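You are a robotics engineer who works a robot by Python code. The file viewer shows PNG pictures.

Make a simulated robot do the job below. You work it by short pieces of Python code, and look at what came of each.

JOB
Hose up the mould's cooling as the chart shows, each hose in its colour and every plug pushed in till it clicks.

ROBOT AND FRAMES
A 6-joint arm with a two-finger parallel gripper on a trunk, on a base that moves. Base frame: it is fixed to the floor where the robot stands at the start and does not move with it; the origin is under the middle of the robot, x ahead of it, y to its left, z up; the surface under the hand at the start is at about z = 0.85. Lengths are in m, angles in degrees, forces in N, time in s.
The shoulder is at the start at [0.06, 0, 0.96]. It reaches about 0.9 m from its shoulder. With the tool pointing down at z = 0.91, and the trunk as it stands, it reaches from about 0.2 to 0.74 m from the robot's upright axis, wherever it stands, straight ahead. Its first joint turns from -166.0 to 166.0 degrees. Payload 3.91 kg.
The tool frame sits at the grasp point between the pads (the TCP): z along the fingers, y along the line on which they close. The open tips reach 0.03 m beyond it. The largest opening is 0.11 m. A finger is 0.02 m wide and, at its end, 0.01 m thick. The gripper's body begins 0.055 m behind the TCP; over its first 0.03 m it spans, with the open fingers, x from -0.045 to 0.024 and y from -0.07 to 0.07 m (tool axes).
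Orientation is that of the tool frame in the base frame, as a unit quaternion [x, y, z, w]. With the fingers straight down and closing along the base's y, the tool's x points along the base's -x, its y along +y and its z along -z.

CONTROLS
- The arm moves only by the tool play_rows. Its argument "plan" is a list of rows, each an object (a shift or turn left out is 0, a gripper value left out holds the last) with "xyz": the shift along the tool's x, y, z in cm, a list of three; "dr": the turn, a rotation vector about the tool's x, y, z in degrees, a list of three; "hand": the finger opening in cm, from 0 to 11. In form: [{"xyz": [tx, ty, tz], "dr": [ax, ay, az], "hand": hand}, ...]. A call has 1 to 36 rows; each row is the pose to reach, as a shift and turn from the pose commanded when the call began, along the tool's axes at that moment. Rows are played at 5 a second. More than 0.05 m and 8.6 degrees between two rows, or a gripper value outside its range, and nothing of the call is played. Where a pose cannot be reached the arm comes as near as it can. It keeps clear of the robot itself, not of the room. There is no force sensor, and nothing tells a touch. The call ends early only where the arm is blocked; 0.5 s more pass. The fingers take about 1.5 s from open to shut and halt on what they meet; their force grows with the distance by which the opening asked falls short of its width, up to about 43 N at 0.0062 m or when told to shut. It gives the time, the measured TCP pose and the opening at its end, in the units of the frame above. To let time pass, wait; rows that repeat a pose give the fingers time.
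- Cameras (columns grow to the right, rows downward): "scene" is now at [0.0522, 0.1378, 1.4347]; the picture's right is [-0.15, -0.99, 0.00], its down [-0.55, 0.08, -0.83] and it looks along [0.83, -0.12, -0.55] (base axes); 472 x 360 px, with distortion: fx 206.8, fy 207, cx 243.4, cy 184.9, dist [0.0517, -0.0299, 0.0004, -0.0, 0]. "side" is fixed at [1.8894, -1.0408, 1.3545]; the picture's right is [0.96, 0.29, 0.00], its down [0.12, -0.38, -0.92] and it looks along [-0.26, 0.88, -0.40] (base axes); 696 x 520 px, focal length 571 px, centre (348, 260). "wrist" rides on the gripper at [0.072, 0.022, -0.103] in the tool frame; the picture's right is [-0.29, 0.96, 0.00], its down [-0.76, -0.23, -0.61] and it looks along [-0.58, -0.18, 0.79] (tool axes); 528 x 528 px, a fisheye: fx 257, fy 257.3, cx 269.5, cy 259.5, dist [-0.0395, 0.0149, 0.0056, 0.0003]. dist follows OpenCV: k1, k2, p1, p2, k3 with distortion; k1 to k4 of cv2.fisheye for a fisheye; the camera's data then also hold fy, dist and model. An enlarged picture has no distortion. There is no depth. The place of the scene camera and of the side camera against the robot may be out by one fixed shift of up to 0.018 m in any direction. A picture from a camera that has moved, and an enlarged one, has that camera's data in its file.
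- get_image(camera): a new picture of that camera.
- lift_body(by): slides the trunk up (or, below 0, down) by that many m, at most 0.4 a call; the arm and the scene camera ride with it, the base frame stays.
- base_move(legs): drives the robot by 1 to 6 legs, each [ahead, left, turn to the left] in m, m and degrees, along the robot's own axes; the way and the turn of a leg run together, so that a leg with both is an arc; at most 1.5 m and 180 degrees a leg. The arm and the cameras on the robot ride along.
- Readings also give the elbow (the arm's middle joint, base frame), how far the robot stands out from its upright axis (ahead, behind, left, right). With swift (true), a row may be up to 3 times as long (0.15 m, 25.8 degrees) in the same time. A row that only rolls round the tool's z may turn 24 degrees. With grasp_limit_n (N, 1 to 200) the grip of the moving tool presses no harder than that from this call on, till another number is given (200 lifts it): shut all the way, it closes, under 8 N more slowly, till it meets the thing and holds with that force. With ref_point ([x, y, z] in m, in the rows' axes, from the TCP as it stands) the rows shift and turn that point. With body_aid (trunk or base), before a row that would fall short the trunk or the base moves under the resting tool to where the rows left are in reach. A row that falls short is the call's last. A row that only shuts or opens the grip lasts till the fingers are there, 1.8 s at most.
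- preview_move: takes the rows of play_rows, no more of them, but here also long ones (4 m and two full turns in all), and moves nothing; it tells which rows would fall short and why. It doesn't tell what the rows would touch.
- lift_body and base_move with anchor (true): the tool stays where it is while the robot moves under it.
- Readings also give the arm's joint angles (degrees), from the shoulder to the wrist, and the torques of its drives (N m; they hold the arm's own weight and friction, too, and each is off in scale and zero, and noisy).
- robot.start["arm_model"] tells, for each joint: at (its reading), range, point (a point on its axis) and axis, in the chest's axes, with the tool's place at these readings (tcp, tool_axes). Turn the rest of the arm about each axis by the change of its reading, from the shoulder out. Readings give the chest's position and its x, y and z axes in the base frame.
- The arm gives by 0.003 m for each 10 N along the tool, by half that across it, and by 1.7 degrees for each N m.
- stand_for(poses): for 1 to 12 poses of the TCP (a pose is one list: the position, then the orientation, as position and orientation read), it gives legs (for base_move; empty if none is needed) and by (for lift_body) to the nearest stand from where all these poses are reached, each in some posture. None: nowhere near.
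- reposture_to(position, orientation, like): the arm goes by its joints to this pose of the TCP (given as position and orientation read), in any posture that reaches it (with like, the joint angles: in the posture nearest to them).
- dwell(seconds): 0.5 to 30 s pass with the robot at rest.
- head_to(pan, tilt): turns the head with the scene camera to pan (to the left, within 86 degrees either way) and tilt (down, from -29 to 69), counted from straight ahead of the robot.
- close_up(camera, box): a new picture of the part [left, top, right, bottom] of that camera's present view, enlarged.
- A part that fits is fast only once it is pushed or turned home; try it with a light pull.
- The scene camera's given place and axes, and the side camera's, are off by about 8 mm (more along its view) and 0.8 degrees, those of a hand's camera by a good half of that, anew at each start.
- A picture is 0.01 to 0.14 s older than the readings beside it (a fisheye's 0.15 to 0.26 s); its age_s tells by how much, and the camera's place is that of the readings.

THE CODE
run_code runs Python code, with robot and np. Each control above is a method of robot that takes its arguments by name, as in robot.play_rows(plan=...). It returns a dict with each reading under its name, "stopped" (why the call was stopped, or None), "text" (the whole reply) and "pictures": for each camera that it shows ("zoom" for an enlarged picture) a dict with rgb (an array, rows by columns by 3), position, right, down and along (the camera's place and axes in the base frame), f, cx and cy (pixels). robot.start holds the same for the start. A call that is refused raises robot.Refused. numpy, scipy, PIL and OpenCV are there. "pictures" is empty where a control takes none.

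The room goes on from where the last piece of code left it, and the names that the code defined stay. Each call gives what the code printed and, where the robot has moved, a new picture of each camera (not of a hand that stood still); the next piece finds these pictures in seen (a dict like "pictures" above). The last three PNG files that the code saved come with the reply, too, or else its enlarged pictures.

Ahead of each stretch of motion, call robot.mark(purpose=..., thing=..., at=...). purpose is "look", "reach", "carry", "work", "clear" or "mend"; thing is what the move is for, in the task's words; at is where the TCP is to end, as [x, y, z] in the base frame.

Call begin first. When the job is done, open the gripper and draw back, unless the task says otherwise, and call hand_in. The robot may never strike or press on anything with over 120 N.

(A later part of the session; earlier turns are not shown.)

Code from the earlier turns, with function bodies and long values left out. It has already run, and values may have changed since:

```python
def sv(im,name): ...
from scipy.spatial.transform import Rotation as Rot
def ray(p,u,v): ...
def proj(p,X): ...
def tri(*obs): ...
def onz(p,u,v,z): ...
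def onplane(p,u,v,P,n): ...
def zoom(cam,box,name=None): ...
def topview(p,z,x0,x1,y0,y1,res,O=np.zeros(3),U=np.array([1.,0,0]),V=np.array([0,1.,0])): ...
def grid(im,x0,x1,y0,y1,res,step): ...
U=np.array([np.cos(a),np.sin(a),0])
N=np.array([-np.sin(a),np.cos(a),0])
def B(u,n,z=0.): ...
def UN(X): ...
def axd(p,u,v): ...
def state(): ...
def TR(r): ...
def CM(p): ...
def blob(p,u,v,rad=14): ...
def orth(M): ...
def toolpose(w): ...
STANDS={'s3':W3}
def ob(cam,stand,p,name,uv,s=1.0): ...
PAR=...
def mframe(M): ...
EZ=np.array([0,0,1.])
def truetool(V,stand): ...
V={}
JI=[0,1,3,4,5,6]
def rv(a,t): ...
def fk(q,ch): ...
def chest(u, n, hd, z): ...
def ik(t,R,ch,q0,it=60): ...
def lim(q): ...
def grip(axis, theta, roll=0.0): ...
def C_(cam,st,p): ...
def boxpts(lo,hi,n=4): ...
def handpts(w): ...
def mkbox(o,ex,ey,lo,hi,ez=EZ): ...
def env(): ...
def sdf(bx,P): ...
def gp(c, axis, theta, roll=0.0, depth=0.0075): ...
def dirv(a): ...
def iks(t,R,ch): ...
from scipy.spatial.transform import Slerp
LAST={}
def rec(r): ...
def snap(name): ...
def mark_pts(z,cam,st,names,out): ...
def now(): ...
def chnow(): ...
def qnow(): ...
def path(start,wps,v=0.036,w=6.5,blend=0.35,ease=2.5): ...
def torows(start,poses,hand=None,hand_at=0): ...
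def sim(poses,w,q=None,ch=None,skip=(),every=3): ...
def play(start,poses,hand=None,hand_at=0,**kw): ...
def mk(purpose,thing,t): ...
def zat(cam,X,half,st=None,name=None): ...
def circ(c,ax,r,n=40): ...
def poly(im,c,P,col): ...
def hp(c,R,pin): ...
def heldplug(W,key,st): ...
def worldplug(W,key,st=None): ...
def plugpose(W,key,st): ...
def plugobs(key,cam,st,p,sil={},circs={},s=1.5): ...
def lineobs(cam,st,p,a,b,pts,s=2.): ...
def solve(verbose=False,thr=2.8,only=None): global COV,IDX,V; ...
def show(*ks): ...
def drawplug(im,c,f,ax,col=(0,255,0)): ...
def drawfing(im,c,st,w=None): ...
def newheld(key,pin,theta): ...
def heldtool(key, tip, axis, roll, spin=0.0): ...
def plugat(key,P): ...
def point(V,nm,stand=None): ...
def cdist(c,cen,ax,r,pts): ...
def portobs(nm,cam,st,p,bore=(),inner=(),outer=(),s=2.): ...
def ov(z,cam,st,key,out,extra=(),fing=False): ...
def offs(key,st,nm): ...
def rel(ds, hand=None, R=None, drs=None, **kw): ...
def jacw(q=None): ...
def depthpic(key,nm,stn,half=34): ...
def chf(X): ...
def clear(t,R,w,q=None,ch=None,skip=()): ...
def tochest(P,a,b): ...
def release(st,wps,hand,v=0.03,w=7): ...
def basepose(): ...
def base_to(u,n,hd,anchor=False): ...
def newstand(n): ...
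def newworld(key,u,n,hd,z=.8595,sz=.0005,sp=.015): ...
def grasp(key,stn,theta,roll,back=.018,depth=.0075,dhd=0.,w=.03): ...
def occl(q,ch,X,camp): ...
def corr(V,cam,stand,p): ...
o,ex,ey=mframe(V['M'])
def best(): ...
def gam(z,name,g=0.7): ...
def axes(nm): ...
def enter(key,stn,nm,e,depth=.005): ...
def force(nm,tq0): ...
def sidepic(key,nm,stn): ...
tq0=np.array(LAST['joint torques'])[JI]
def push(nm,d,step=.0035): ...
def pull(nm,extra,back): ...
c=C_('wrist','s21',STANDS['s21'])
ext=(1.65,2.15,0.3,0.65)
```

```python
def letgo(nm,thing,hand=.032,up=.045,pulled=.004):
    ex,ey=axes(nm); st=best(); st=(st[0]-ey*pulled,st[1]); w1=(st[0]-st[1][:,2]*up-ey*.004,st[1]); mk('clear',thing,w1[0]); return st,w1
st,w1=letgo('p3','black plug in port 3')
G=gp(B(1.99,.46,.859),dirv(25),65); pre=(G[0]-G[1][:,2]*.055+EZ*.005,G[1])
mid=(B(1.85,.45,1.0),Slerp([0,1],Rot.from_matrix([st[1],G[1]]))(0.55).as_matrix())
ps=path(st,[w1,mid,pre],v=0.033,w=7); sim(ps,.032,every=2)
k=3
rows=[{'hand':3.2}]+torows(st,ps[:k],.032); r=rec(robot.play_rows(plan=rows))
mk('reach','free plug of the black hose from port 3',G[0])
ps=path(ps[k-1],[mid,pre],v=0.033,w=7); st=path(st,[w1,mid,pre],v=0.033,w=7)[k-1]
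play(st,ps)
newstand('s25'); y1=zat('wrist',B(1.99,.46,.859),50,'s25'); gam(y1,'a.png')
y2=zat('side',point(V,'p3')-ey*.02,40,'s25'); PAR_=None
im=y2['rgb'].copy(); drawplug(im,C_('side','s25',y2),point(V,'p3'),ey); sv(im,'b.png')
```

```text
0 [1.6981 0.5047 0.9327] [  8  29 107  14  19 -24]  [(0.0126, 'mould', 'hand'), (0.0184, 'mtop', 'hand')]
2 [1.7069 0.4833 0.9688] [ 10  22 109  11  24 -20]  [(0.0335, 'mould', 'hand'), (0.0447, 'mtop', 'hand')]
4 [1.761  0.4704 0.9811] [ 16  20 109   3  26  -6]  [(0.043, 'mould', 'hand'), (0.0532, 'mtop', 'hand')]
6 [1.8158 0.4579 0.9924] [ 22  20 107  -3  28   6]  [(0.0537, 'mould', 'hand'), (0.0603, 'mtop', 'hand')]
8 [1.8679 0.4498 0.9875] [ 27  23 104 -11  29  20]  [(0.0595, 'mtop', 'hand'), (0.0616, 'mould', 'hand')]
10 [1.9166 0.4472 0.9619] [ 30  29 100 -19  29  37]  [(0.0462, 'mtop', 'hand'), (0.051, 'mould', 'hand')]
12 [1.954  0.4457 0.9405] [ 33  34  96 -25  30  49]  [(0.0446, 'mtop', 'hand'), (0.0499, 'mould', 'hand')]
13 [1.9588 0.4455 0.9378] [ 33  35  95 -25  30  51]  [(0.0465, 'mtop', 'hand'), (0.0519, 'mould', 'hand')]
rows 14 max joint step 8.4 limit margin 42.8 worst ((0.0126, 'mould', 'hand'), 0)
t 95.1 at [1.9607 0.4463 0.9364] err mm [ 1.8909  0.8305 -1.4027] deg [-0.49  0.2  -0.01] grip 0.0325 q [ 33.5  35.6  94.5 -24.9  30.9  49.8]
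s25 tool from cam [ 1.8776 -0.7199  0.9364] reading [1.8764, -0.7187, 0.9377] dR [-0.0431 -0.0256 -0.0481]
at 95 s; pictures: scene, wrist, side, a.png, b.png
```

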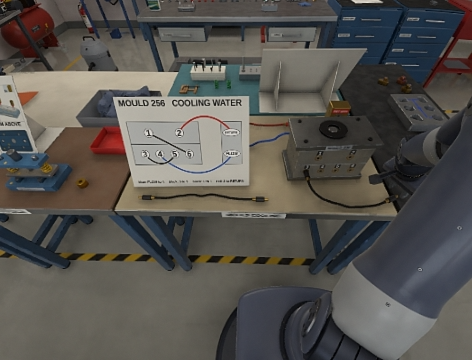

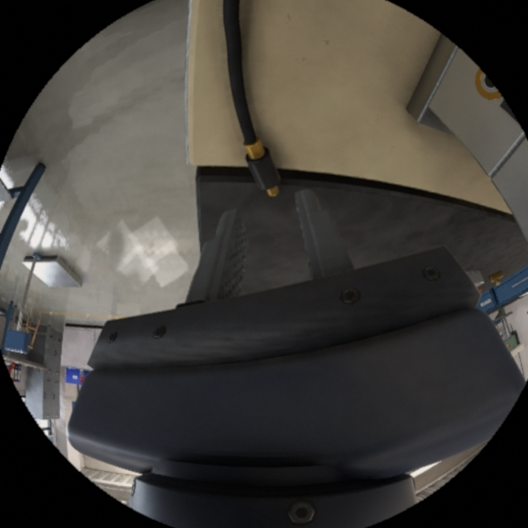

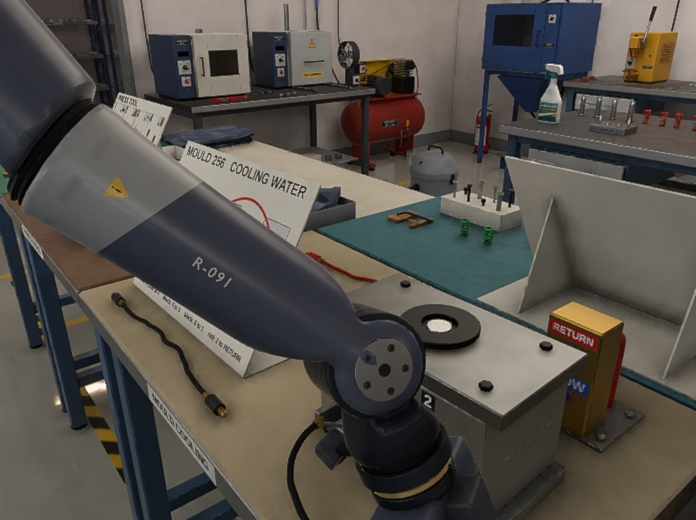

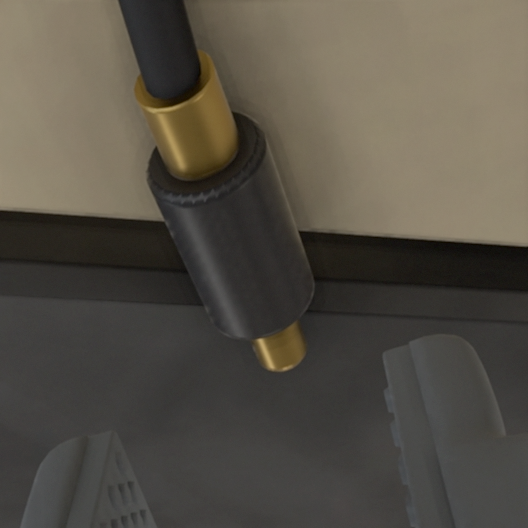

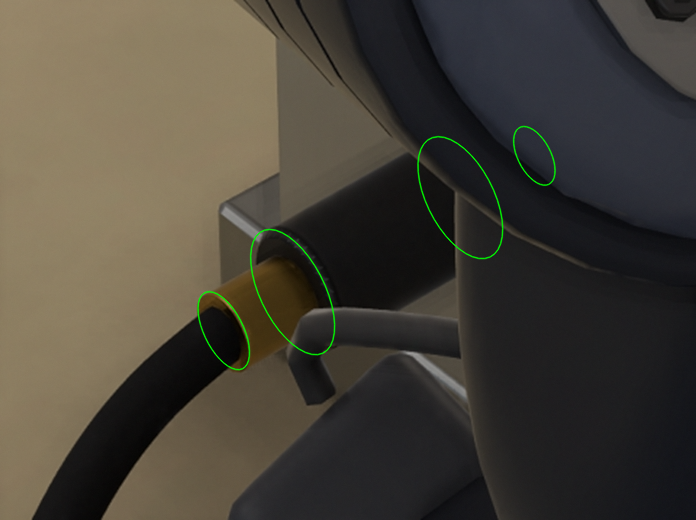

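```python
newworld('WB2',2.0,.46,28,sz=.001,sp=.05)
plugobs('WB2','wrist','s25',y1,sil=dict(fer=[(138,103),(165,165),(216,70),(237,135)],nose=[(253,346),(262,363),(299,328),(305,350)],sleeve=[(150,190),(208,312),(273,160),(311,270)]),circs=dict(end=[(136,90),(158,110),(190,99),(212,65)],tip=[(275,371),(295,367)],front=[(232,337),(265,338),(300,318)],fer0=[(185,180),(220,171)]),s=1.5)
solve(only=['WB2']); show('WB2'); print(np.degrees(V['WB2'][3:]))
ov(y1,'wrist','s25','WB2','a.png')
y3=zat('scene',B(1.98,.45,.86),35,None); gam(y3,'b.png')
```

```text
rms 4.663
   WB2 wrist s25 [  0.8   0.8   1.2  -0.1  -0.4  -1.5  -0.8  -2.2   0.9  -0.4   0.9   1.2 -12.6   0.6   4.5  -9.9  -0.9   1.9   4.4  12.4  10.    0.5   6.2]
WB2 [1.9985 0.4628 0.8589 0.0492 0.4576] +- [0.0008 0.0003 0.0009 0.0174 0.0049]
[ 2.8168 26.2167]
at 95 s; pictures: a.png, b.png
```

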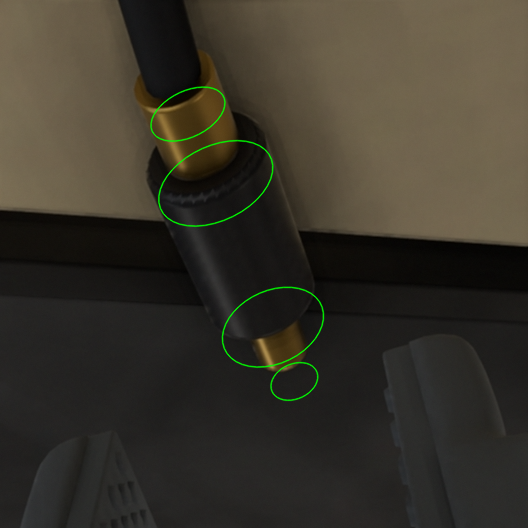

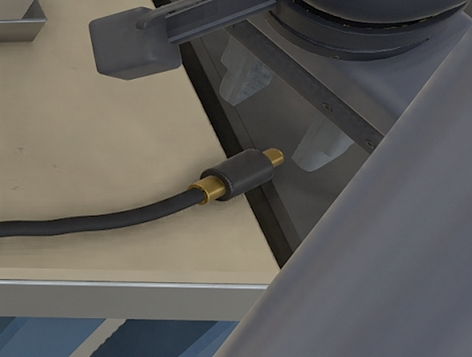

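```python
def initworld(key,c,tip,end,z=.8595):
    a=onz(c,*tip,z); b=onz(c,*end,z); ax=(a-b)/np.linalg.norm(a-b); f=(a+b)/2+ax*(.0277-.0137); d=UN(ax)
    V[key]=np.r_[UN(f),0,np.arctan2(d[1],d[0])]; PAR[key]=(V[key].copy(),PAR[key][1])
initworld('WB2',C_('wrist','s25',y1),(283,353),(174,80))
solve(only=['WB2']); show('WB2'); print(np.degrees(V['WB2'][3:]))
ov(y1,'wrist','s25','WB2','a.png')
im=y3['rgb'].copy(); drawplug(im,corr(V,'scene','none',y3),*worldplug(V,'WB2')); sv(im,'b.png')
```

```text
rms 0.665
WB2 [ 1.9917  0.4597  0.8593 -0.0137  0.4486] +- [0.0008 0.0003 0.0008 0.0112 0.0041]
[-0.7836 25.7019]
at 95 s; pictures: a.png, b.png
```

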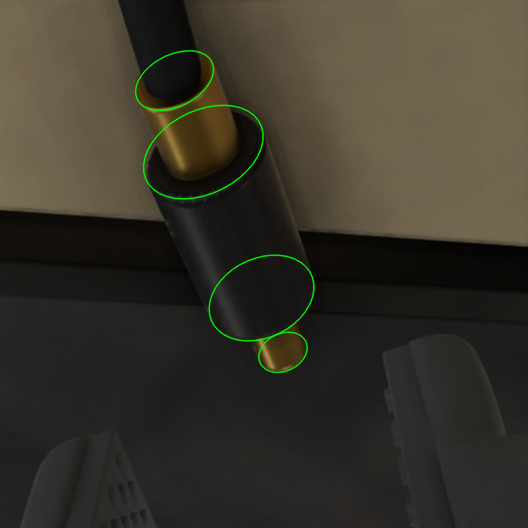

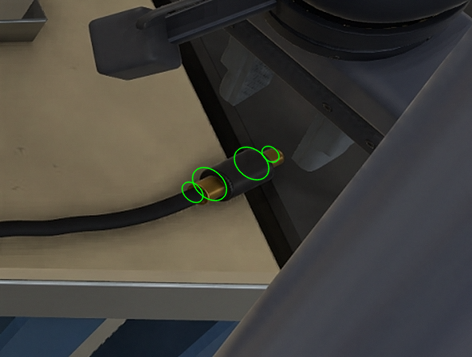

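```python
def newheld(key,pin,theta,back=.018):
    th=np.radians(90-theta); a=np.array([-np.cos(th),0,np.sin(th)]); f=pin+a*back
    PAR[key]=(np.r_[f,th,0.],np.array([.003,.0004,.003,.06,.012])); V[key]=PAR[key][0].copy()
G,pin=grasp('WB2','s25',63,0,w=.032); newheld('H3',pin,63)
newstand('s26'); y1=zat('wrist',G[0]+G[1]@pin,45,'s26'); ov(y1,'wrist','s26','H3','a.png',fing=True)
```

```text
rows 6 max joint step 3.0 limit margin 55.9 worst ((0.0022, 'table', 'hand'), 5)
t 97.2 grip 0.0167 err [ 0.5283 -0.8291 -0.1245] [-1.2941 -0.5395 -1.571 ] [0.48, -14.68, 0.02, -4.29, -0.19, -0.16, -0.03]
s26 tool from cam [ 1.8799 -0.7215  0.882 ] reading [1.8813, -0.7228, 0.8834] dR [-0.1003 -0.0169  0.0157]
at 97 s; pictures: scene, wrist, side, a.png
```

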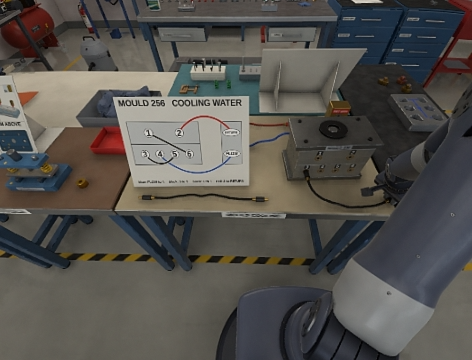

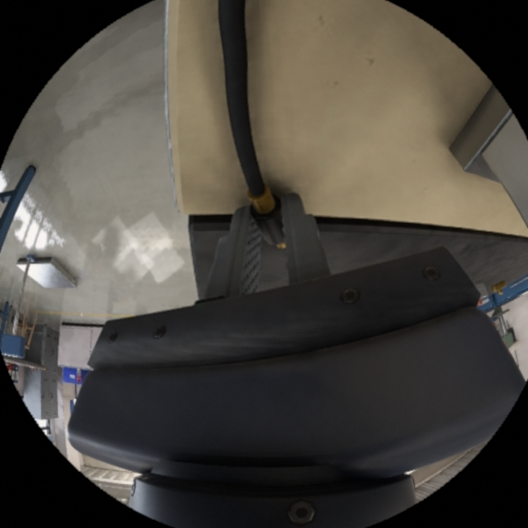

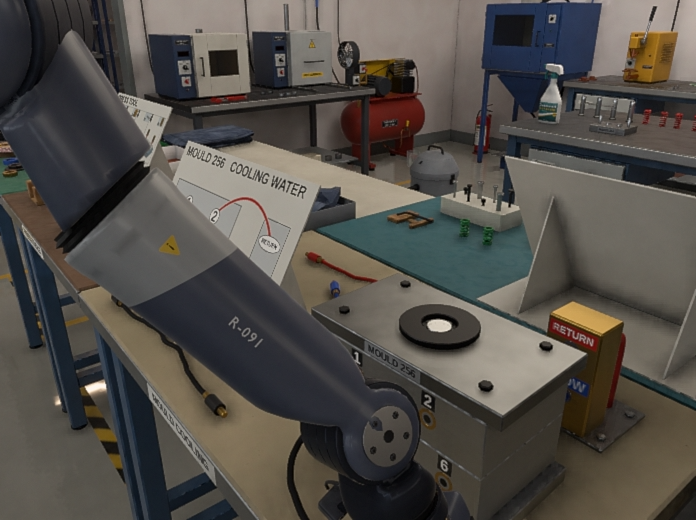

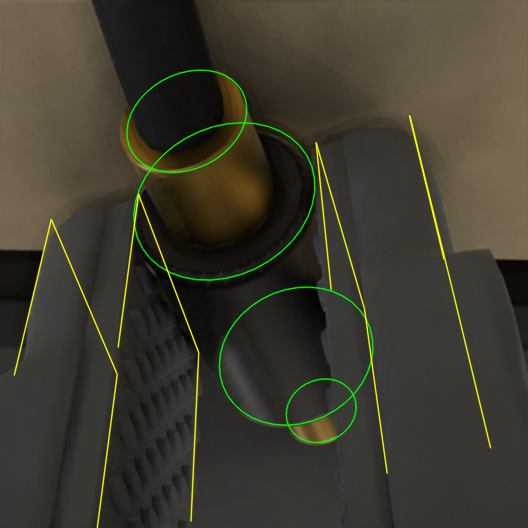

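```python
o,ex,ey=mframe(V['M']); P5=point(V,'p5'); st=truetool(V,'s26')
l1=hp(B(1.955,.452,.90),grip(dirv(35),63),pin); l2=hp(B(1.835,.475,.908),grip(dirv(80),63),pin); l4=heldtool('H3',P5-ey*.011,ey,0)
mk('carry','black plug to port 5',heldtool('H3',P5+ey*.0137,ey,0)[0])
ps=path(st,[l1,l2,l4],v=.025,w=6.5); sim(ps,.018,every=0)
play(st,ps)
def alignpics(key,nm,stn,hw=54,hs=42):
    newstand(stn); ex,ey=axes(nm); X=point(V,nm)
    y1=zat('wrist',X-ey*.033,hw,stn); gam(y1,'a.png'); y2=zat('side',X-ey*.028,hs,stn); gam(y2,'b.png')
    print('port in side pic',proj(C_('side',stn,y2),X)); return y1,y2
y1,y2=alignpics('H3','p5','s27')
```

```text
rows 14 max joint step 13.0 limit margin 44.3 worst ((0.0055, 'table', 'hand'), 0)
t 100.3 at [1.8017 0.4874 0.9293] err mm [-1.6154 -0.5187  1.44  ] deg [0.57 0.14 0.08] grip 0.0167 q [ 25.6  31.2 105.5  35.6  22.7 -59.1]
s27 tool from cam [ 1.7683 -0.5973  0.9293] reading [1.7705, -0.5987, 0.9287] dR [ 0.0289 -0.0505 -0.0888]
port in side pic [500.8628 155.2263]
at 100 s; pictures: scene, wrist, side, a.png, b.png
```

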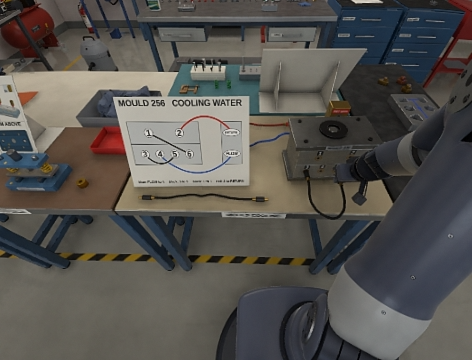

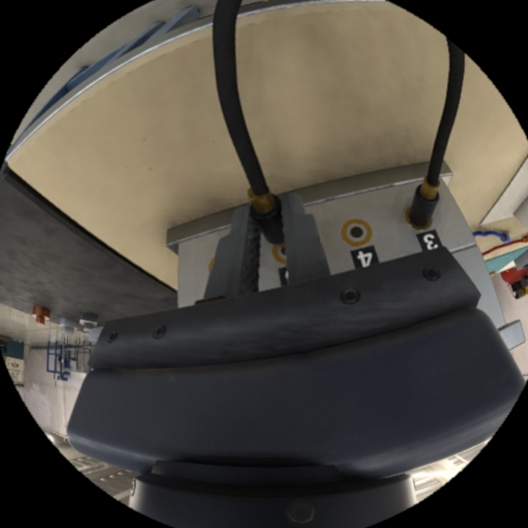

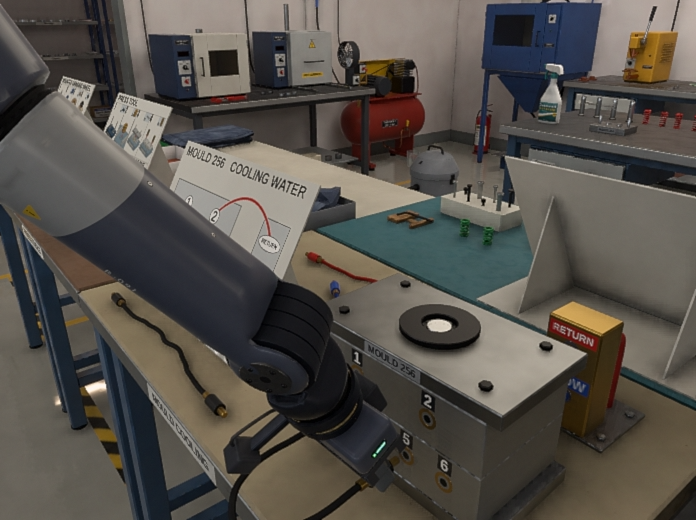

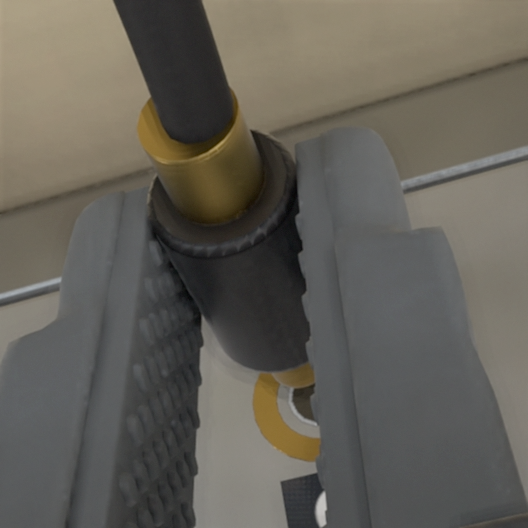

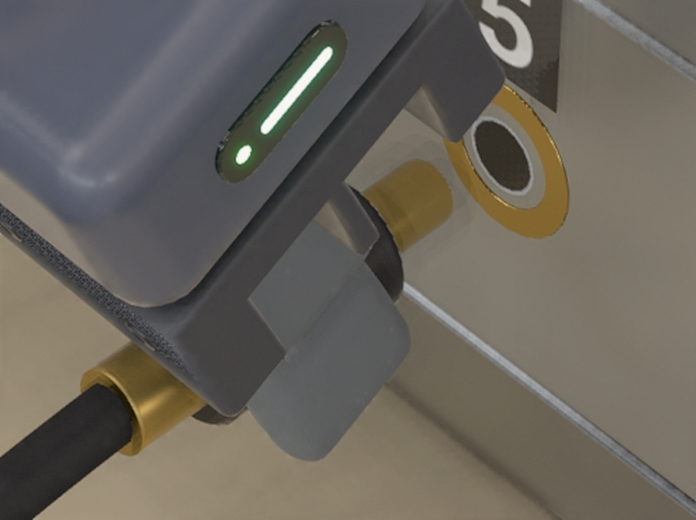

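```python
plugobs('H3','side','s27',y2,sil=dict(nose=[(368,189),(400,166),(405,250),(440,224)],fer=[(105,362),(128,344),(150,445),(195,411)]),circs=dict(tip=[(430,163),(448,183),(452,205)],end=[(82,383),(100,374),(125,392),(139,425),(137,451)],front=[(365,199),(392,235),(403,275)]),s=1.5)
ob('side','s27',y2,'p5',(502,156),1.2)
plugobs('H3','wrist','s27',y1,sil=dict(fer=[(143,148),(178,207),(241,112),(262,168)]),circs=dict(end=[(163,162),(195,160),(228,135),(138,125)],fer0=[(210,224),(245,208)],front=[(250,368),(280,371),(303,365)],tip=[(288,386),(305,387)]),s=1.5)
portobs('p5','wrist','s27',y1,outer=[(253,402),(262,432),(285,452),(310,460),(259,378)],inner=[(277,398),(287,423),(310,436)],bore=[(293,395),(299,412),(313,421)],s=1.5)
y3=zoom('wrist',[330,205,385,260]); u,v=proj(C_('wrist','s27',y3),point(V,'p4')); uv=blob(y3,u,v,60); print(u,v,uv); ob('wrist','s27',y3,'p4',uv,2)
solve(); show('H3','w_s27'); e=offs('H3','s27','p5')
ov(y1,'wrist','s27','H3','a.png',extra=['p5']); ov(y2,'side','s27','H3','b.png',extra=['p5'])
```

```text
225.35671156603934 257.0016589916494 (np.float64(237.67755465175395), np.float64(273.25343162175903))
rms 0.636
H3 [-0.0152  0.0006  0.0327  0.4711  0.012 ] +- [0.0004 0.0002 0.0006 0.0052 0.0039]
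w_s27 [ 0.0014 -0.0011 -0.0012 -0.0025  0.001  -0.0004] +- [0.0005 0.0005 0.0006 0.0019 0.0014 0.0015]
nose - port: right, in, up (mm) [ -0.4  -13.2    1.68] +- [0.22 0.29 0.28] axis right/up (deg) [-0.71  0.43] +- [0.22 0.29]
at 100 s; pictures: a.png, b.png
```

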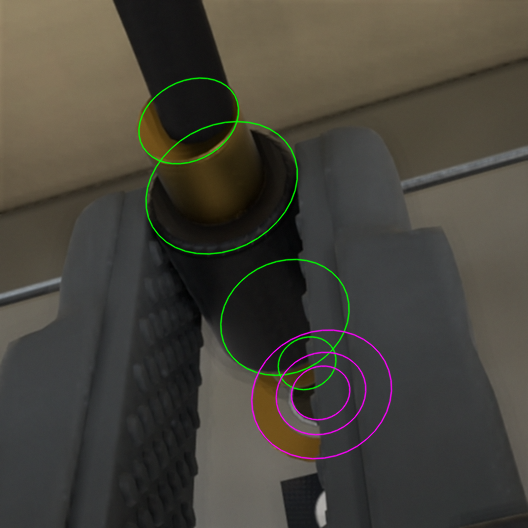

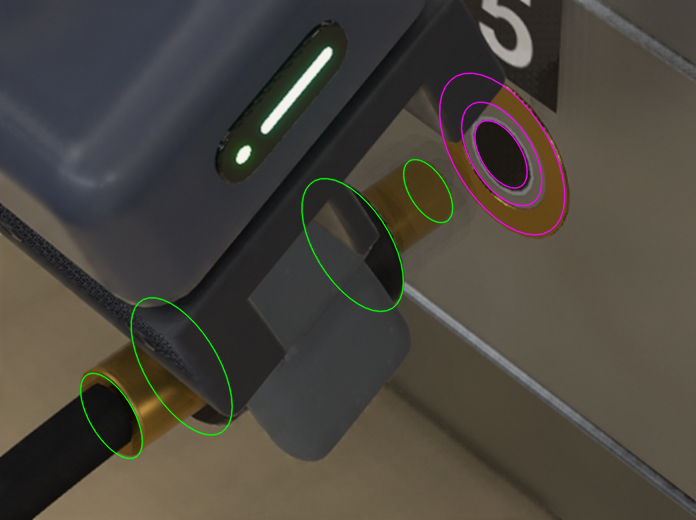

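```python
e[0]=-0.0002
tq0=np.array(LAST['joint torques'])[JI]
enter('H3','s27','p5',e); force('p5',tq0)
_=sidepic('H3','p5','s28')
```

```text
t 101.8 cam [1.8014 0.5036 0.9277] tcp [1.8039 0.5041 0.9281] grip 0.0167 tq [-0.91, -12.08, 0.53, -5.48, 0.3, -0.31, -0.01]
force right,in,up [-1.8  4.4 -0.2]
s28 tool from cam [ 1.7771 -0.5836  0.9277] reading [1.7794, -0.5846, 0.9281] dR [-0.1419 -0.0648  0.0055]
sleeve front - port by readings (mm) [ -0.3 -10.7   1.1] axis right/up [-0.2 -0.1]
at 102 s; pictures: scene, wrist, side, a.png, b.png
```

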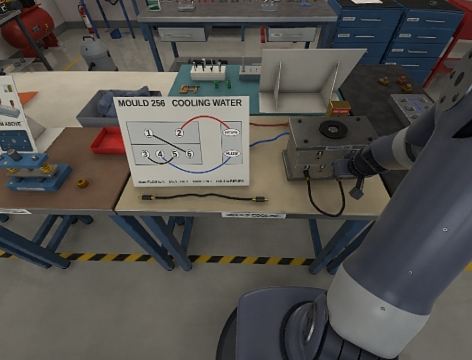

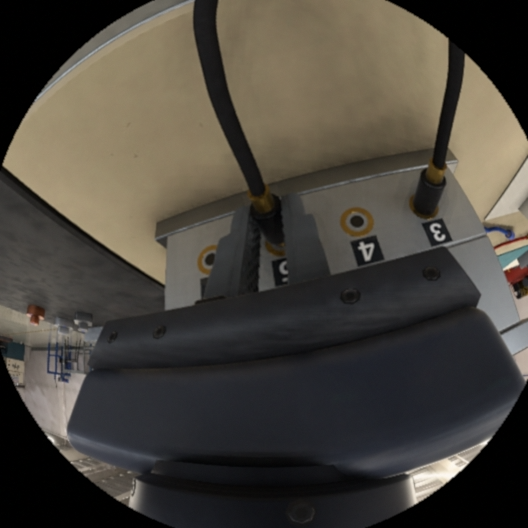

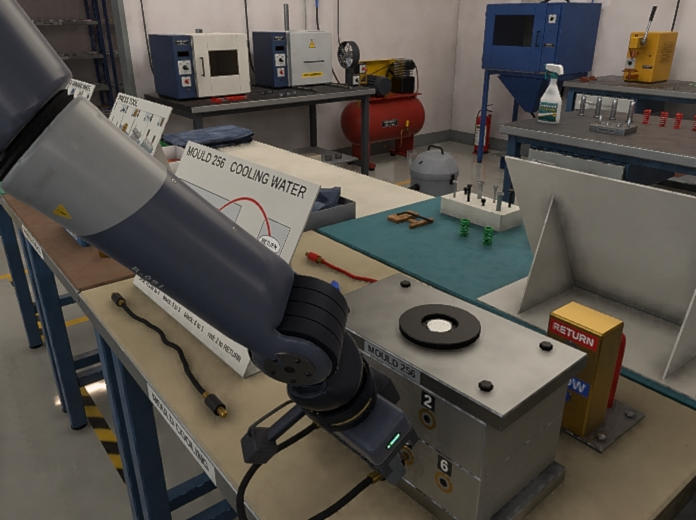

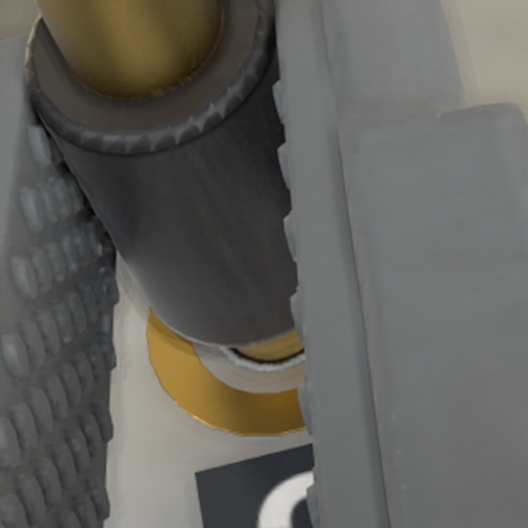

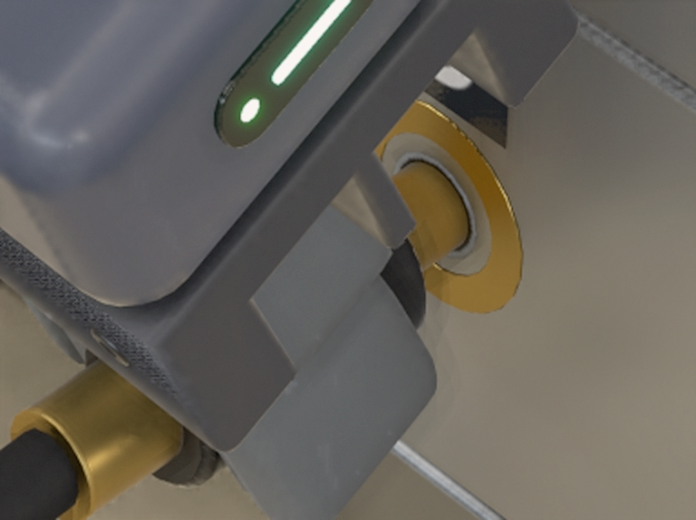

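```python
push('p5',.0215); force('p5',tq0)
zA,_=sidepic('H3','p5','s29'); gam(zA,'c.png')
pull('p5',0,.0160); force('p5',tq0)
_=sidepic('H3','p5','s30')
```

```text
t 103.5 cam [1.8012 0.5148 0.9281] tcp [1.8039 0.5139 0.9282] grip 0.0167 tq [-8.11, -14.48, 0.11, -15.1, 2.36, -3.28, 0.0]
force right,in,up [-6.4 33.  -1.5]
s29 tool from cam [ 1.7832 -0.5743  0.9281] reading [1.7849, -0.5765, 0.9282] dR [-0.0165 -0.012  -0.193 ]
sleeve front - port by readings (mm) [ 0.  -0.7  0.8] axis right/up [-0.2 -1.3]
t 104.5 cam [1.8008 0.5142 0.9267] tcp [1.8026 0.5144 0.9272] grip 0.0167 tq [0.68, -12.35, -0.03, -3.25, -0.1, 0.54, 0.03]
force right,in,up [-1.8 -4.   2.5]
s30 tool from cam [ 1.7825 -0.5745  0.9267] reading [1.7841, -0.5753, 0.9272] dR [-0.0113 -0.0634  0.0048]
sleeve front - port by readings (mm) [-0.8 -0.2  0.3] axis right/up [-0.2 -0. ]
at 105 s; pictures: scene, wrist, side, c.png, a.png, b.png
```

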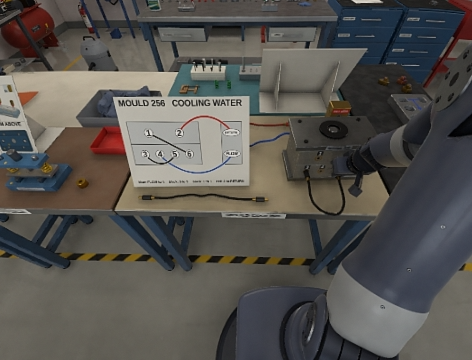

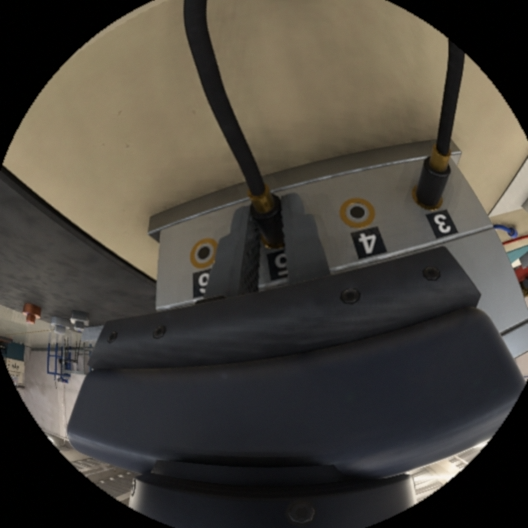

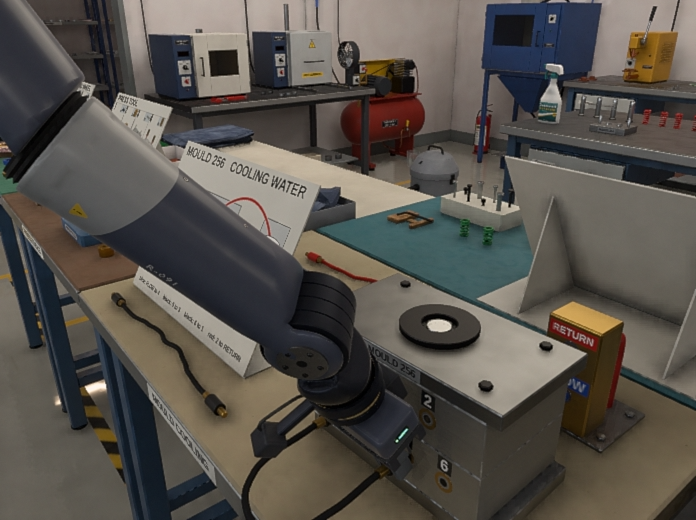

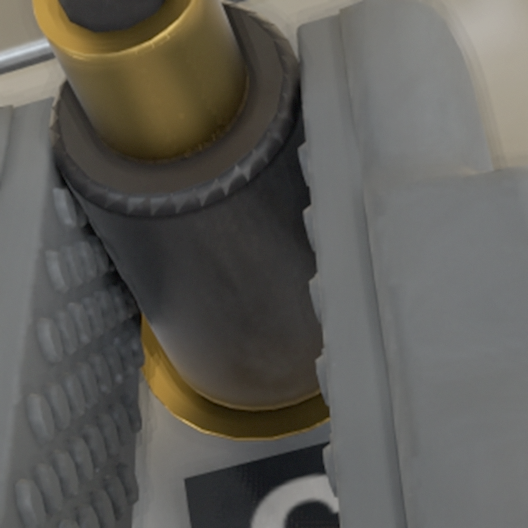

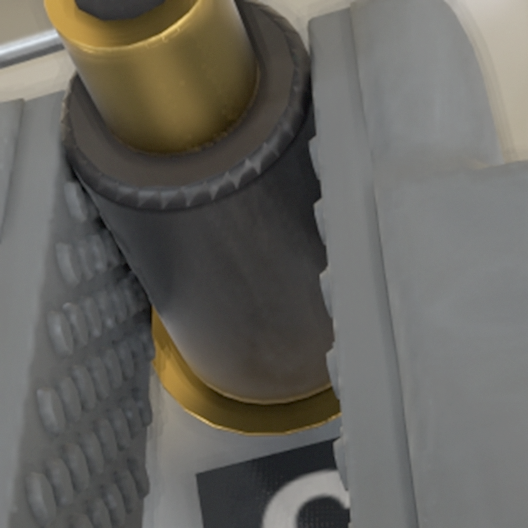

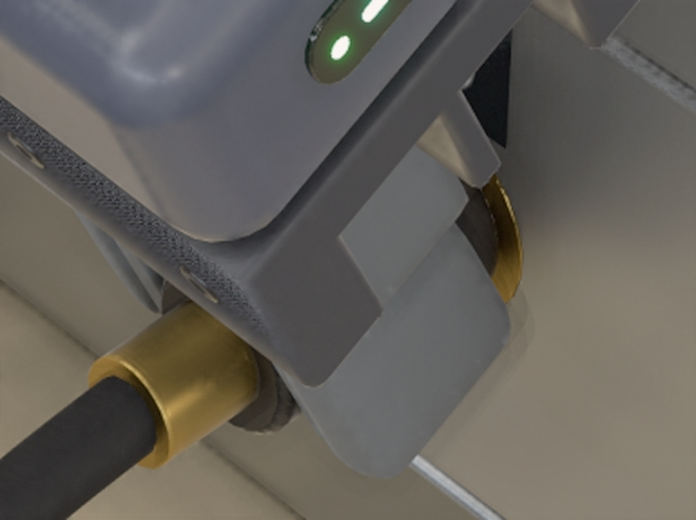

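```python
rel([-ey*.001,-ey*.002]); force('p5',tq0)
_=sidepic('H3','p5','s31')
```

```text
t 105.0 cam [1.8019 0.5131 0.9267] tcp [1.8026 0.5142 0.927 ] grip 0.0167 tq [2.03, -12.25, 0.13, -1.53, -0.24, 0.8, -0.03]
force right,in,up [-0.8 -8.8  3.2]
s31 tool from cam [ 1.7828 -0.576   0.9267] reading [1.784, -0.5755, 0.927] dR [-0.2419 -0.1747 -0.2325]
sleeve front - port by readings (mm) [-0.3 -0.7  0.3] axis right/up [-0.3  0.3]
at 105 s; pictures: scene, wrist, side, a.png, b.png
```

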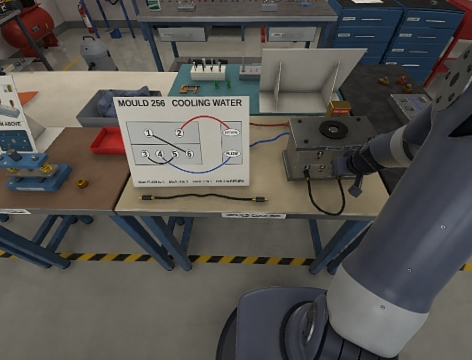

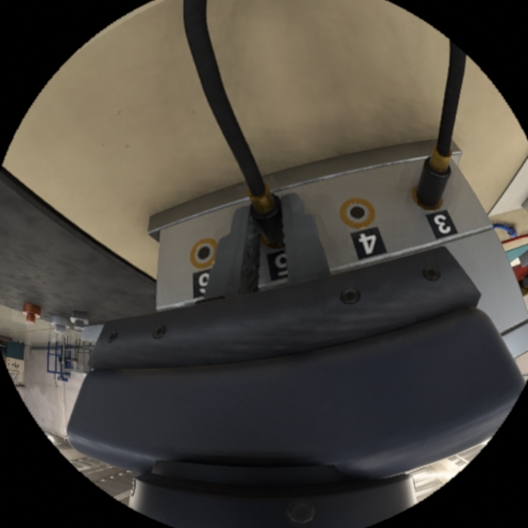

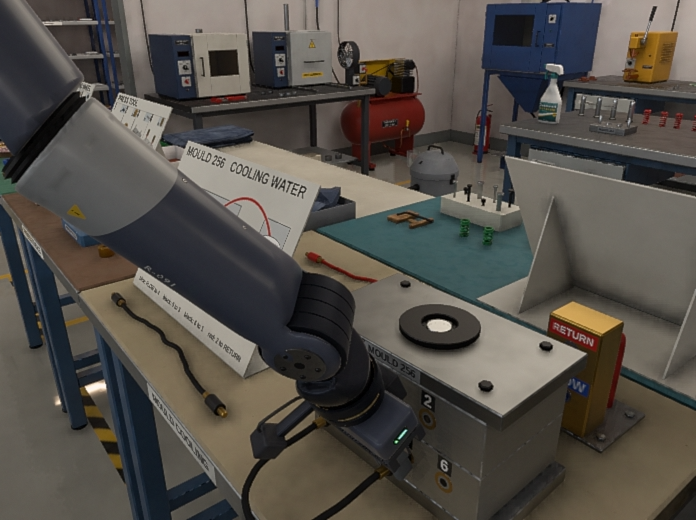

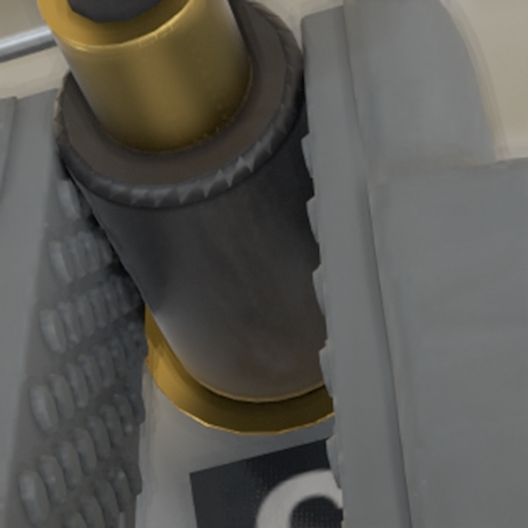

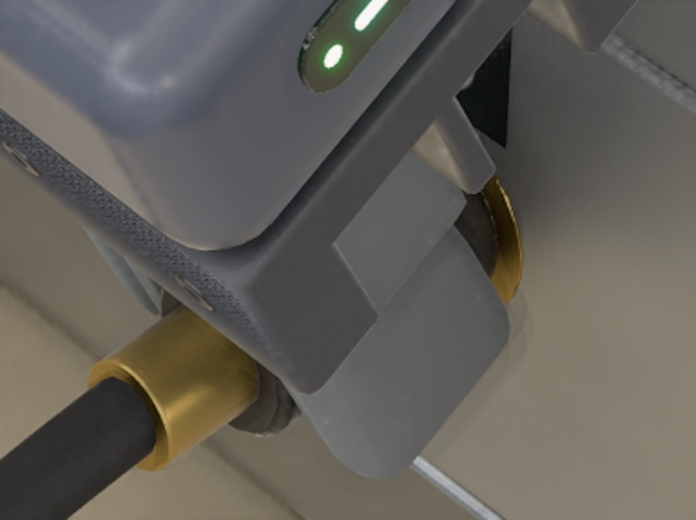

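```python
def leave(nm,thing,nxt,G,wps,hand=.032,up=.04,v=.033,w=7,dry=False,pulled=.004):
    ex,ey=axes(nm); st=best(); st=(st[0]-ey*pulled,st[1]); w1=(st[0]-st[1][:,2]*up-ey*.004,st[1])
    ps=path(w1,wps,v=v,w=w); sim(ps,hand,every=3 if dry else 0)
    if dry: return
    mk('clear',thing,w1[0]); p1=path(st,[w1],v=.025,ease=1.5)
    rec(robot.play_rows(plan=[{'hand':hand*100}]+torows(st,p1,hand)))
    mk('reach',nxt,G[0]); play(w1,ps)
axA=(B(*V['Atip'])-B(*V['Afer'])); hdA=np.degrees(np.arctan2(axA@N,axA@U)); print(hdA)
cA=B(*V['Atip'])-dirv(hdA)*(.0137+.018); cA[2]=.8595
G=gp(cA,dirv(hdA),63); pre=(G[0]-G[1][:,2]*.045,G[1]); st=best()
mid=(B(1.66,.455,1.0),Slerp([0,1],Rot.from_matrix([st[1],G[1]]))(0.55).as_matrix())
leave('p5','black plug in port 5','front black hose plug',G,[mid,pre],dry=True)
```

```text
-0.6332964391206601
0 [1.7992 0.4864 0.9634] [ 24  26 105  26  27 -47]  [(0.0328, 'mould', 'hand'), (0.0453, 'mtop', 'hand')]
3 [1.7501 0.4753 0.9763] [ 13  20 110  -4  22   7]  [(0.0357, 'mould', 'hand'), (0.0475, 'mtop', 'hand')]
6 [1.6921 0.4624 0.9911] [ -2  18 110 -31  34  62]  [(0.0426, 'mould', 'hand'), (0.0479, 'mtop', 'hand')]
9 [1.6242 0.4542 0.982 ] [-17  23 106 -35  49  97]  [(0.0558, 'mould', 'hand'), (0.0569, 'mtop', 'hand')]
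12 [1.5448 0.4514 0.9454] [-28  34  96 -30  61 123]  [(0.0642, 'table', 'hand'), (0.0668, 'chart', 'hand')]
15 [1.4982 0.4499 0.9234] [-32  41  88 -25  68 135]  [(0.0421, 'table', 'hand'), (0.0481, 'chart', 'hand')]
rows 16 max joint step 23.3 limit margin 37.1 worst ((0.0328, 'mould', 'hand'), 0)
at 105 s; pictures: none, as the robot has not moved
```

```python
leave('p5','black plug in port 5','front black hose plug',G,[mid,pre],w=6,v=.03)
newstand('s32'); newworld('WA',1.549,.449,hdA)
y1=zat('wrist',cA,50,'s32'); gam(y1,'a.png'); ov(y1,'wrist','s32','WA','b.png')
y2=zoom('side',[290,385,450,505]); im=y2['rgb'].copy()
for k in('p3','p5'): drawplug(im,C_('side','s32',y2),point(V,k),ey)
sv(im,'c.png')
```

```text
rows 18 max joint step 20.2 limit margin 37.1 worst ((0.0328, 'mould', 'hand'), 0)
t 111.8 at [1.4969 0.4499 0.9243] err mm [-1.32   -0.0541  0.9075] deg [-0.49 -0.09 -0.38] grip 0.0325 q [-32.   41.1  88.2 -24.4  68.1 134.5]
s32 tool from cam [ 1.4941 -0.4589  0.9243] reading [1.4941, -0.4584, 0.9234] dR [-0.0625  0.0966 -0.1307]
at 112 s; pictures: scene, wrist, side, a.png, b.png, c.png
```

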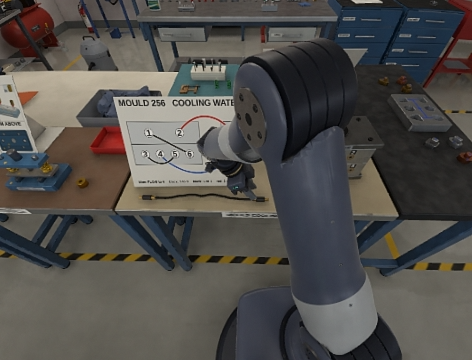

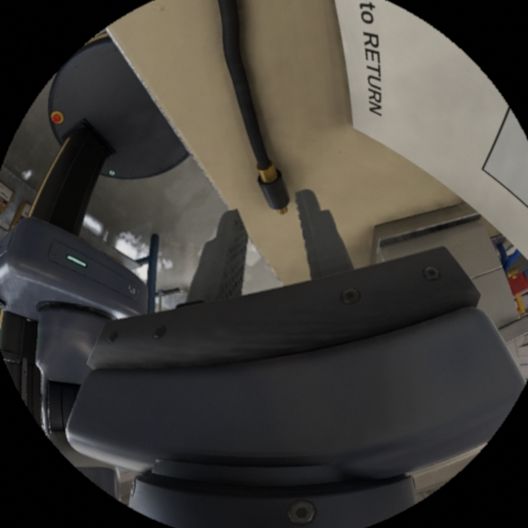

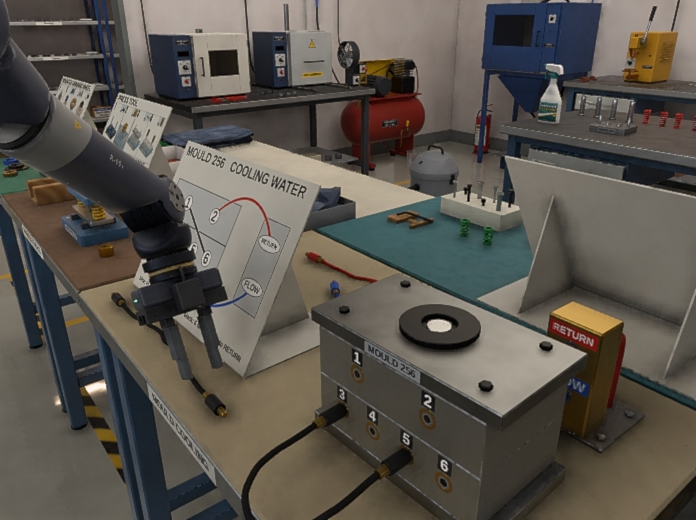

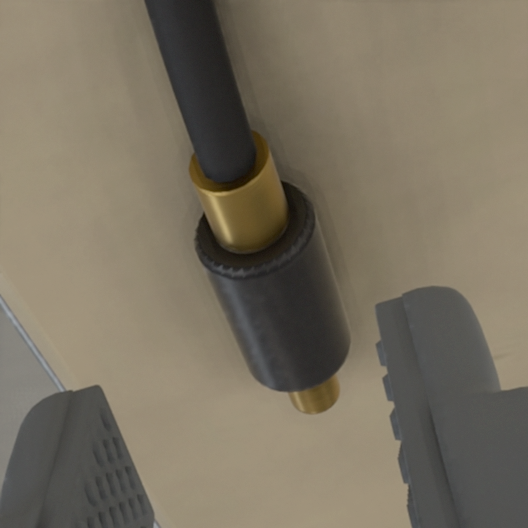

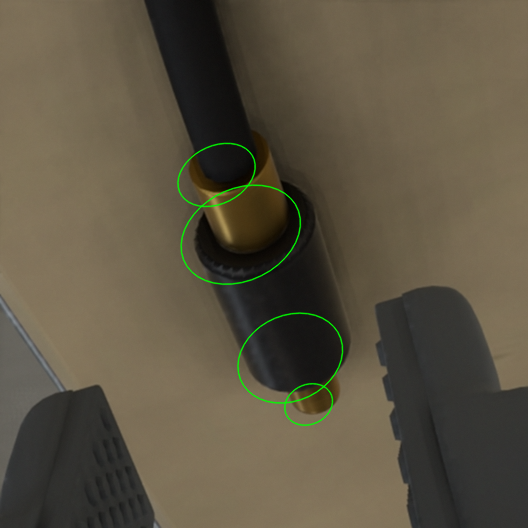

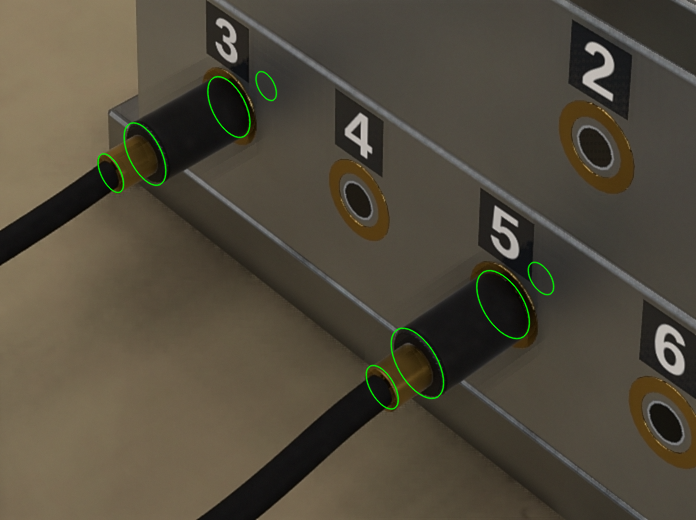

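```python
initworld('WA',C_('wrist','s32',y1),(315,393),(230,162))
plugobs('WA','wrist','s32',y1,sil=dict(fer=[(193,185),(215,238),(271,152),(287,210)],nose=[(290,398),(337,380)],sleeve=[(200,260),(248,368),(320,225),(347,320)]),circs=dict(end=[(190,168),(212,192),(245,185),(269,155)],tip=[(305,412),(328,408)],front=[(275,389),(305,389),(338,369)],fer0=[(238,252),(272,243)]),s=1.5)
solve(only=['WA','w_s32']); show('WA'); print(np.degrees(V['WA'][3:]))
G,pin=grasp('WA','s32',63,0,w=.032); newheld('H4',pin,63)
newstand('s33'); y1=zat('wrist',G[0]+G[1]@pin,45,'s33'); ov(y1,'wrist','s33','H4','a.png',fing=True)
P6=point(V,'p6'); st=truetool(V,'s33')
l1=hp(B(1.565,.46,.97),grip(dirv(5),63),pin); l2=hp(B(1.70,.485,1.0),grip(dirv(20),63),pin); l3=hp(B(1.84,.49,.975),grip(dirv(60),63),pin); l4=heldtool('H4',P6-ey*.011,ey,0)
ps=path(st,[l1,l2,l3,l4],v=.028,w=6); sim(ps,.018,every=2)
```

```text
rms 0.397
WA [ 1.5469  0.451   0.8595 -0.017  -0.0221] +- [0.0012 0.0008 0.0005 0.0089 0.0041]
[-0.9714 -1.2635]
rows 5 max joint step 2.7 limit margin 36.2 worst ((0.0024, 'table', 'hand'), 4)
t 113.8 grip 0.0162 err [ 1.1893  1.0773 -0.5311] [ 0.468  -1.494  -0.8477] [0.73, -14.92, -0.19, -4.05, -0.35, 0.44, -0.06]
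s33 tool from cam [ 1.5116 -0.4702  0.8829] reading [1.5136, -0.4685, 0.8832] dR [-0.0312  0.1366 -0.0608]
0 [1.5197 0.4518 0.8883] [-29  44  91 -26  61 135]  [(0.0068, 'table', 'hand'), (0.0299, 'chart', 'hand')]
2 [1.5325 0.4545 0.929 ] [-28  39  91 -26  65 130]  [(0.0476, 'table', 'hand'), (0.0481, 'chart', 'hand')]
4 [1.5522 0.4585 0.978 ] [-26  32  91 -27  69 123]  [(0.07, 'chart', 'hand'), (0.0875, 'chart2', 'hand')]
6 [1.5937 0.4655 1.0028] [-21  28  93 -29  67 114]  [(0.0593, 'mtop', 'hand'), (0.0655, 'mould', 'hand')]
8 [1.6468 0.4741 1.0145] [-13  25  96 -31  62 102]  [(0.0365, 'mtop', 'hand'), (0.0396, 'mould', 'hand')]
10 [1.6965 0.4796 1.0197] [ -5  22  98 -32  55  89]  [(0.0329, 'mtop', 'hand'), (0.0336, 'mould', 'hand')]
12 [1.7408 0.4804 1.0148] [  3  20 101 -30  45  71]  [(0.0322, 'mould', 'hand'), (0.0325, 'mtop', 'hand')]
14 [1.7837 0.48   1.0074] [ 11  20 103 -24  35  48]  [(0.0329, 'mould', 'hand'), (0.0349, 'mtop', 'hand')]
16 [1.8211 0.4802 0.997 ] [ 20  22 103 -10  29  19]  [(0.0339, 'mould', 'hand'), (0.0404, 'mtop', 'hand')]
18 [1.8404 0.4826 0.977 ] [ 25  25 103   7  25 -12]  [(0.0335, 'mould', 'hand'), (0.0437, 'mtop', 'hand')]
20 [1.8484 0.4864 0.951 ] [ 29  30 102  23  25 -41]  [(0.0325, 'mould', 'hand'), (0.04, 'mtop', 'hand')]
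22 [1.8545 0.4893 0.9308] [ 32  34 100  33  27 -61]  [(0.0324, 'mould', 'hand'), (0.0411, 'mtop', 'hand')]
23 [1.8553 0.4897 0.9282] [ 32  34 100  34  27 -63]  [(0.0325, 'mould', 'hand'), (0.0412, 'mtop', 'hand')]
rows 24 max joint step 15.5 limit margin 37.3 worst ((0.0068, 'table', 'hand'), 0)
at 114 s; pictures: scene, wrist, side, a.png
```

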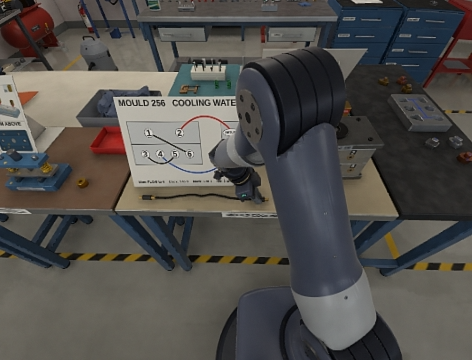

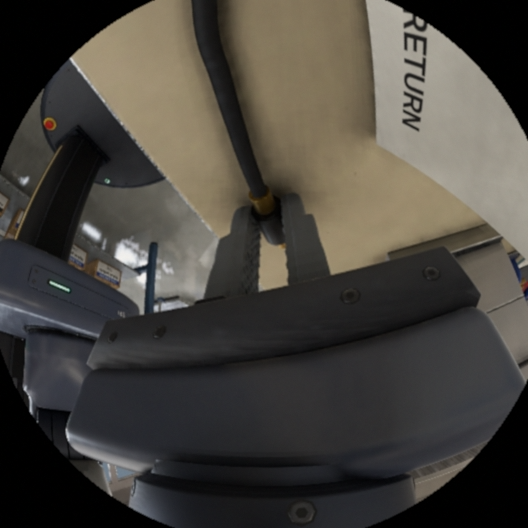

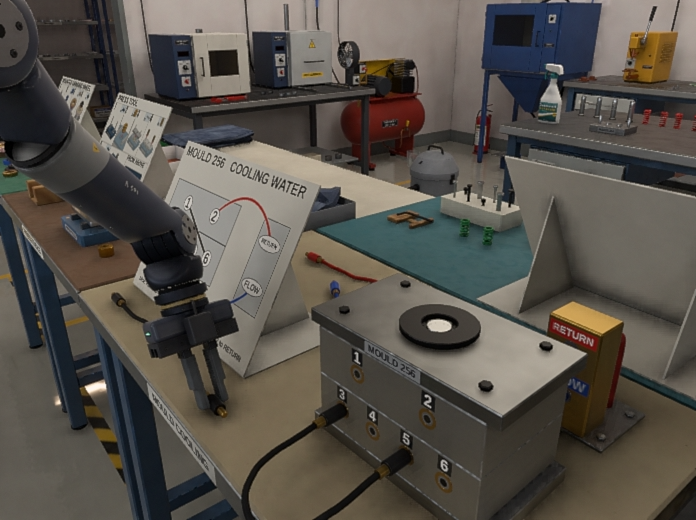

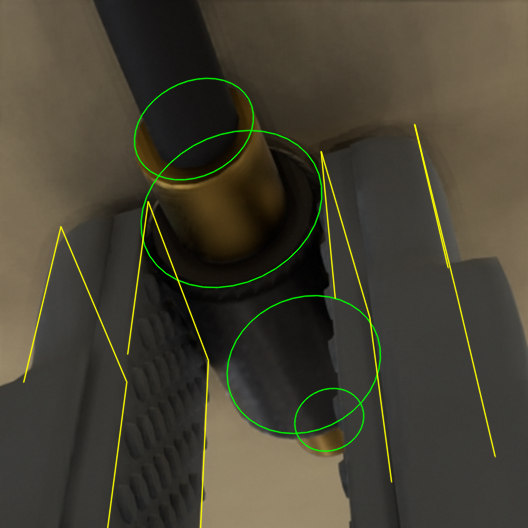

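```python
l3=hp(B(1.84,.49,.975),grip(dirv(60),63,-5),pin); l4=heldtool('H4',P6-ey*.011,ey,-12)
ps=path(st,[l1,l2,l3,l4],v=.028,w=6); sim(ps,.018,every=0); print(sim(ps[-1:],.018,every=1))
mk('carry','front black hose plug to port 6',heldtool('H4',P6+ey*.0137,ey,-12)[0])
play(st,ps)
y1,y2=alignpics('H4','p6','s34')
y3=zat('side',B(1.55,.45,.86),90,'s34','c.png')
```

```text
rows 24 max joint step 14.2 limit margin 37.3 worst ((0.0069, 'table', 'hand'), 0)
0 [1.8503 0.4895 0.9277] [ 27  32 104  14  14 -45]  [(0.0325, 'mould', 'hand'), (0.0412, 'mtop', 'hand')]
rows 1 max joint step 180.6 limit margin 47.7 worst ((0.0325, 'mould', 'hand'), 0)
[ 26.5006  32.4718 104.3435  14.34    14.4536 -45.294 ]
t 119.6 at [1.8498 0.4894 0.9286] err mm [-0.5147 -0.0844  0.9533] deg [ 0.39  0.05 -0.26] grip 0.0162 q [ 26.7  32.3 104.6  15.7  14.2 -46.6]
s34 tool from cam [ 1.8094 -0.6224  0.9286] reading [1.8109, -0.6234, 0.9283] dR [ 0.0685  0.0285 -0.1575]
port in side pic [501.455  208.3196]
at 120 s; pictures: scene, wrist, side, a.png, b.png, c.png
```

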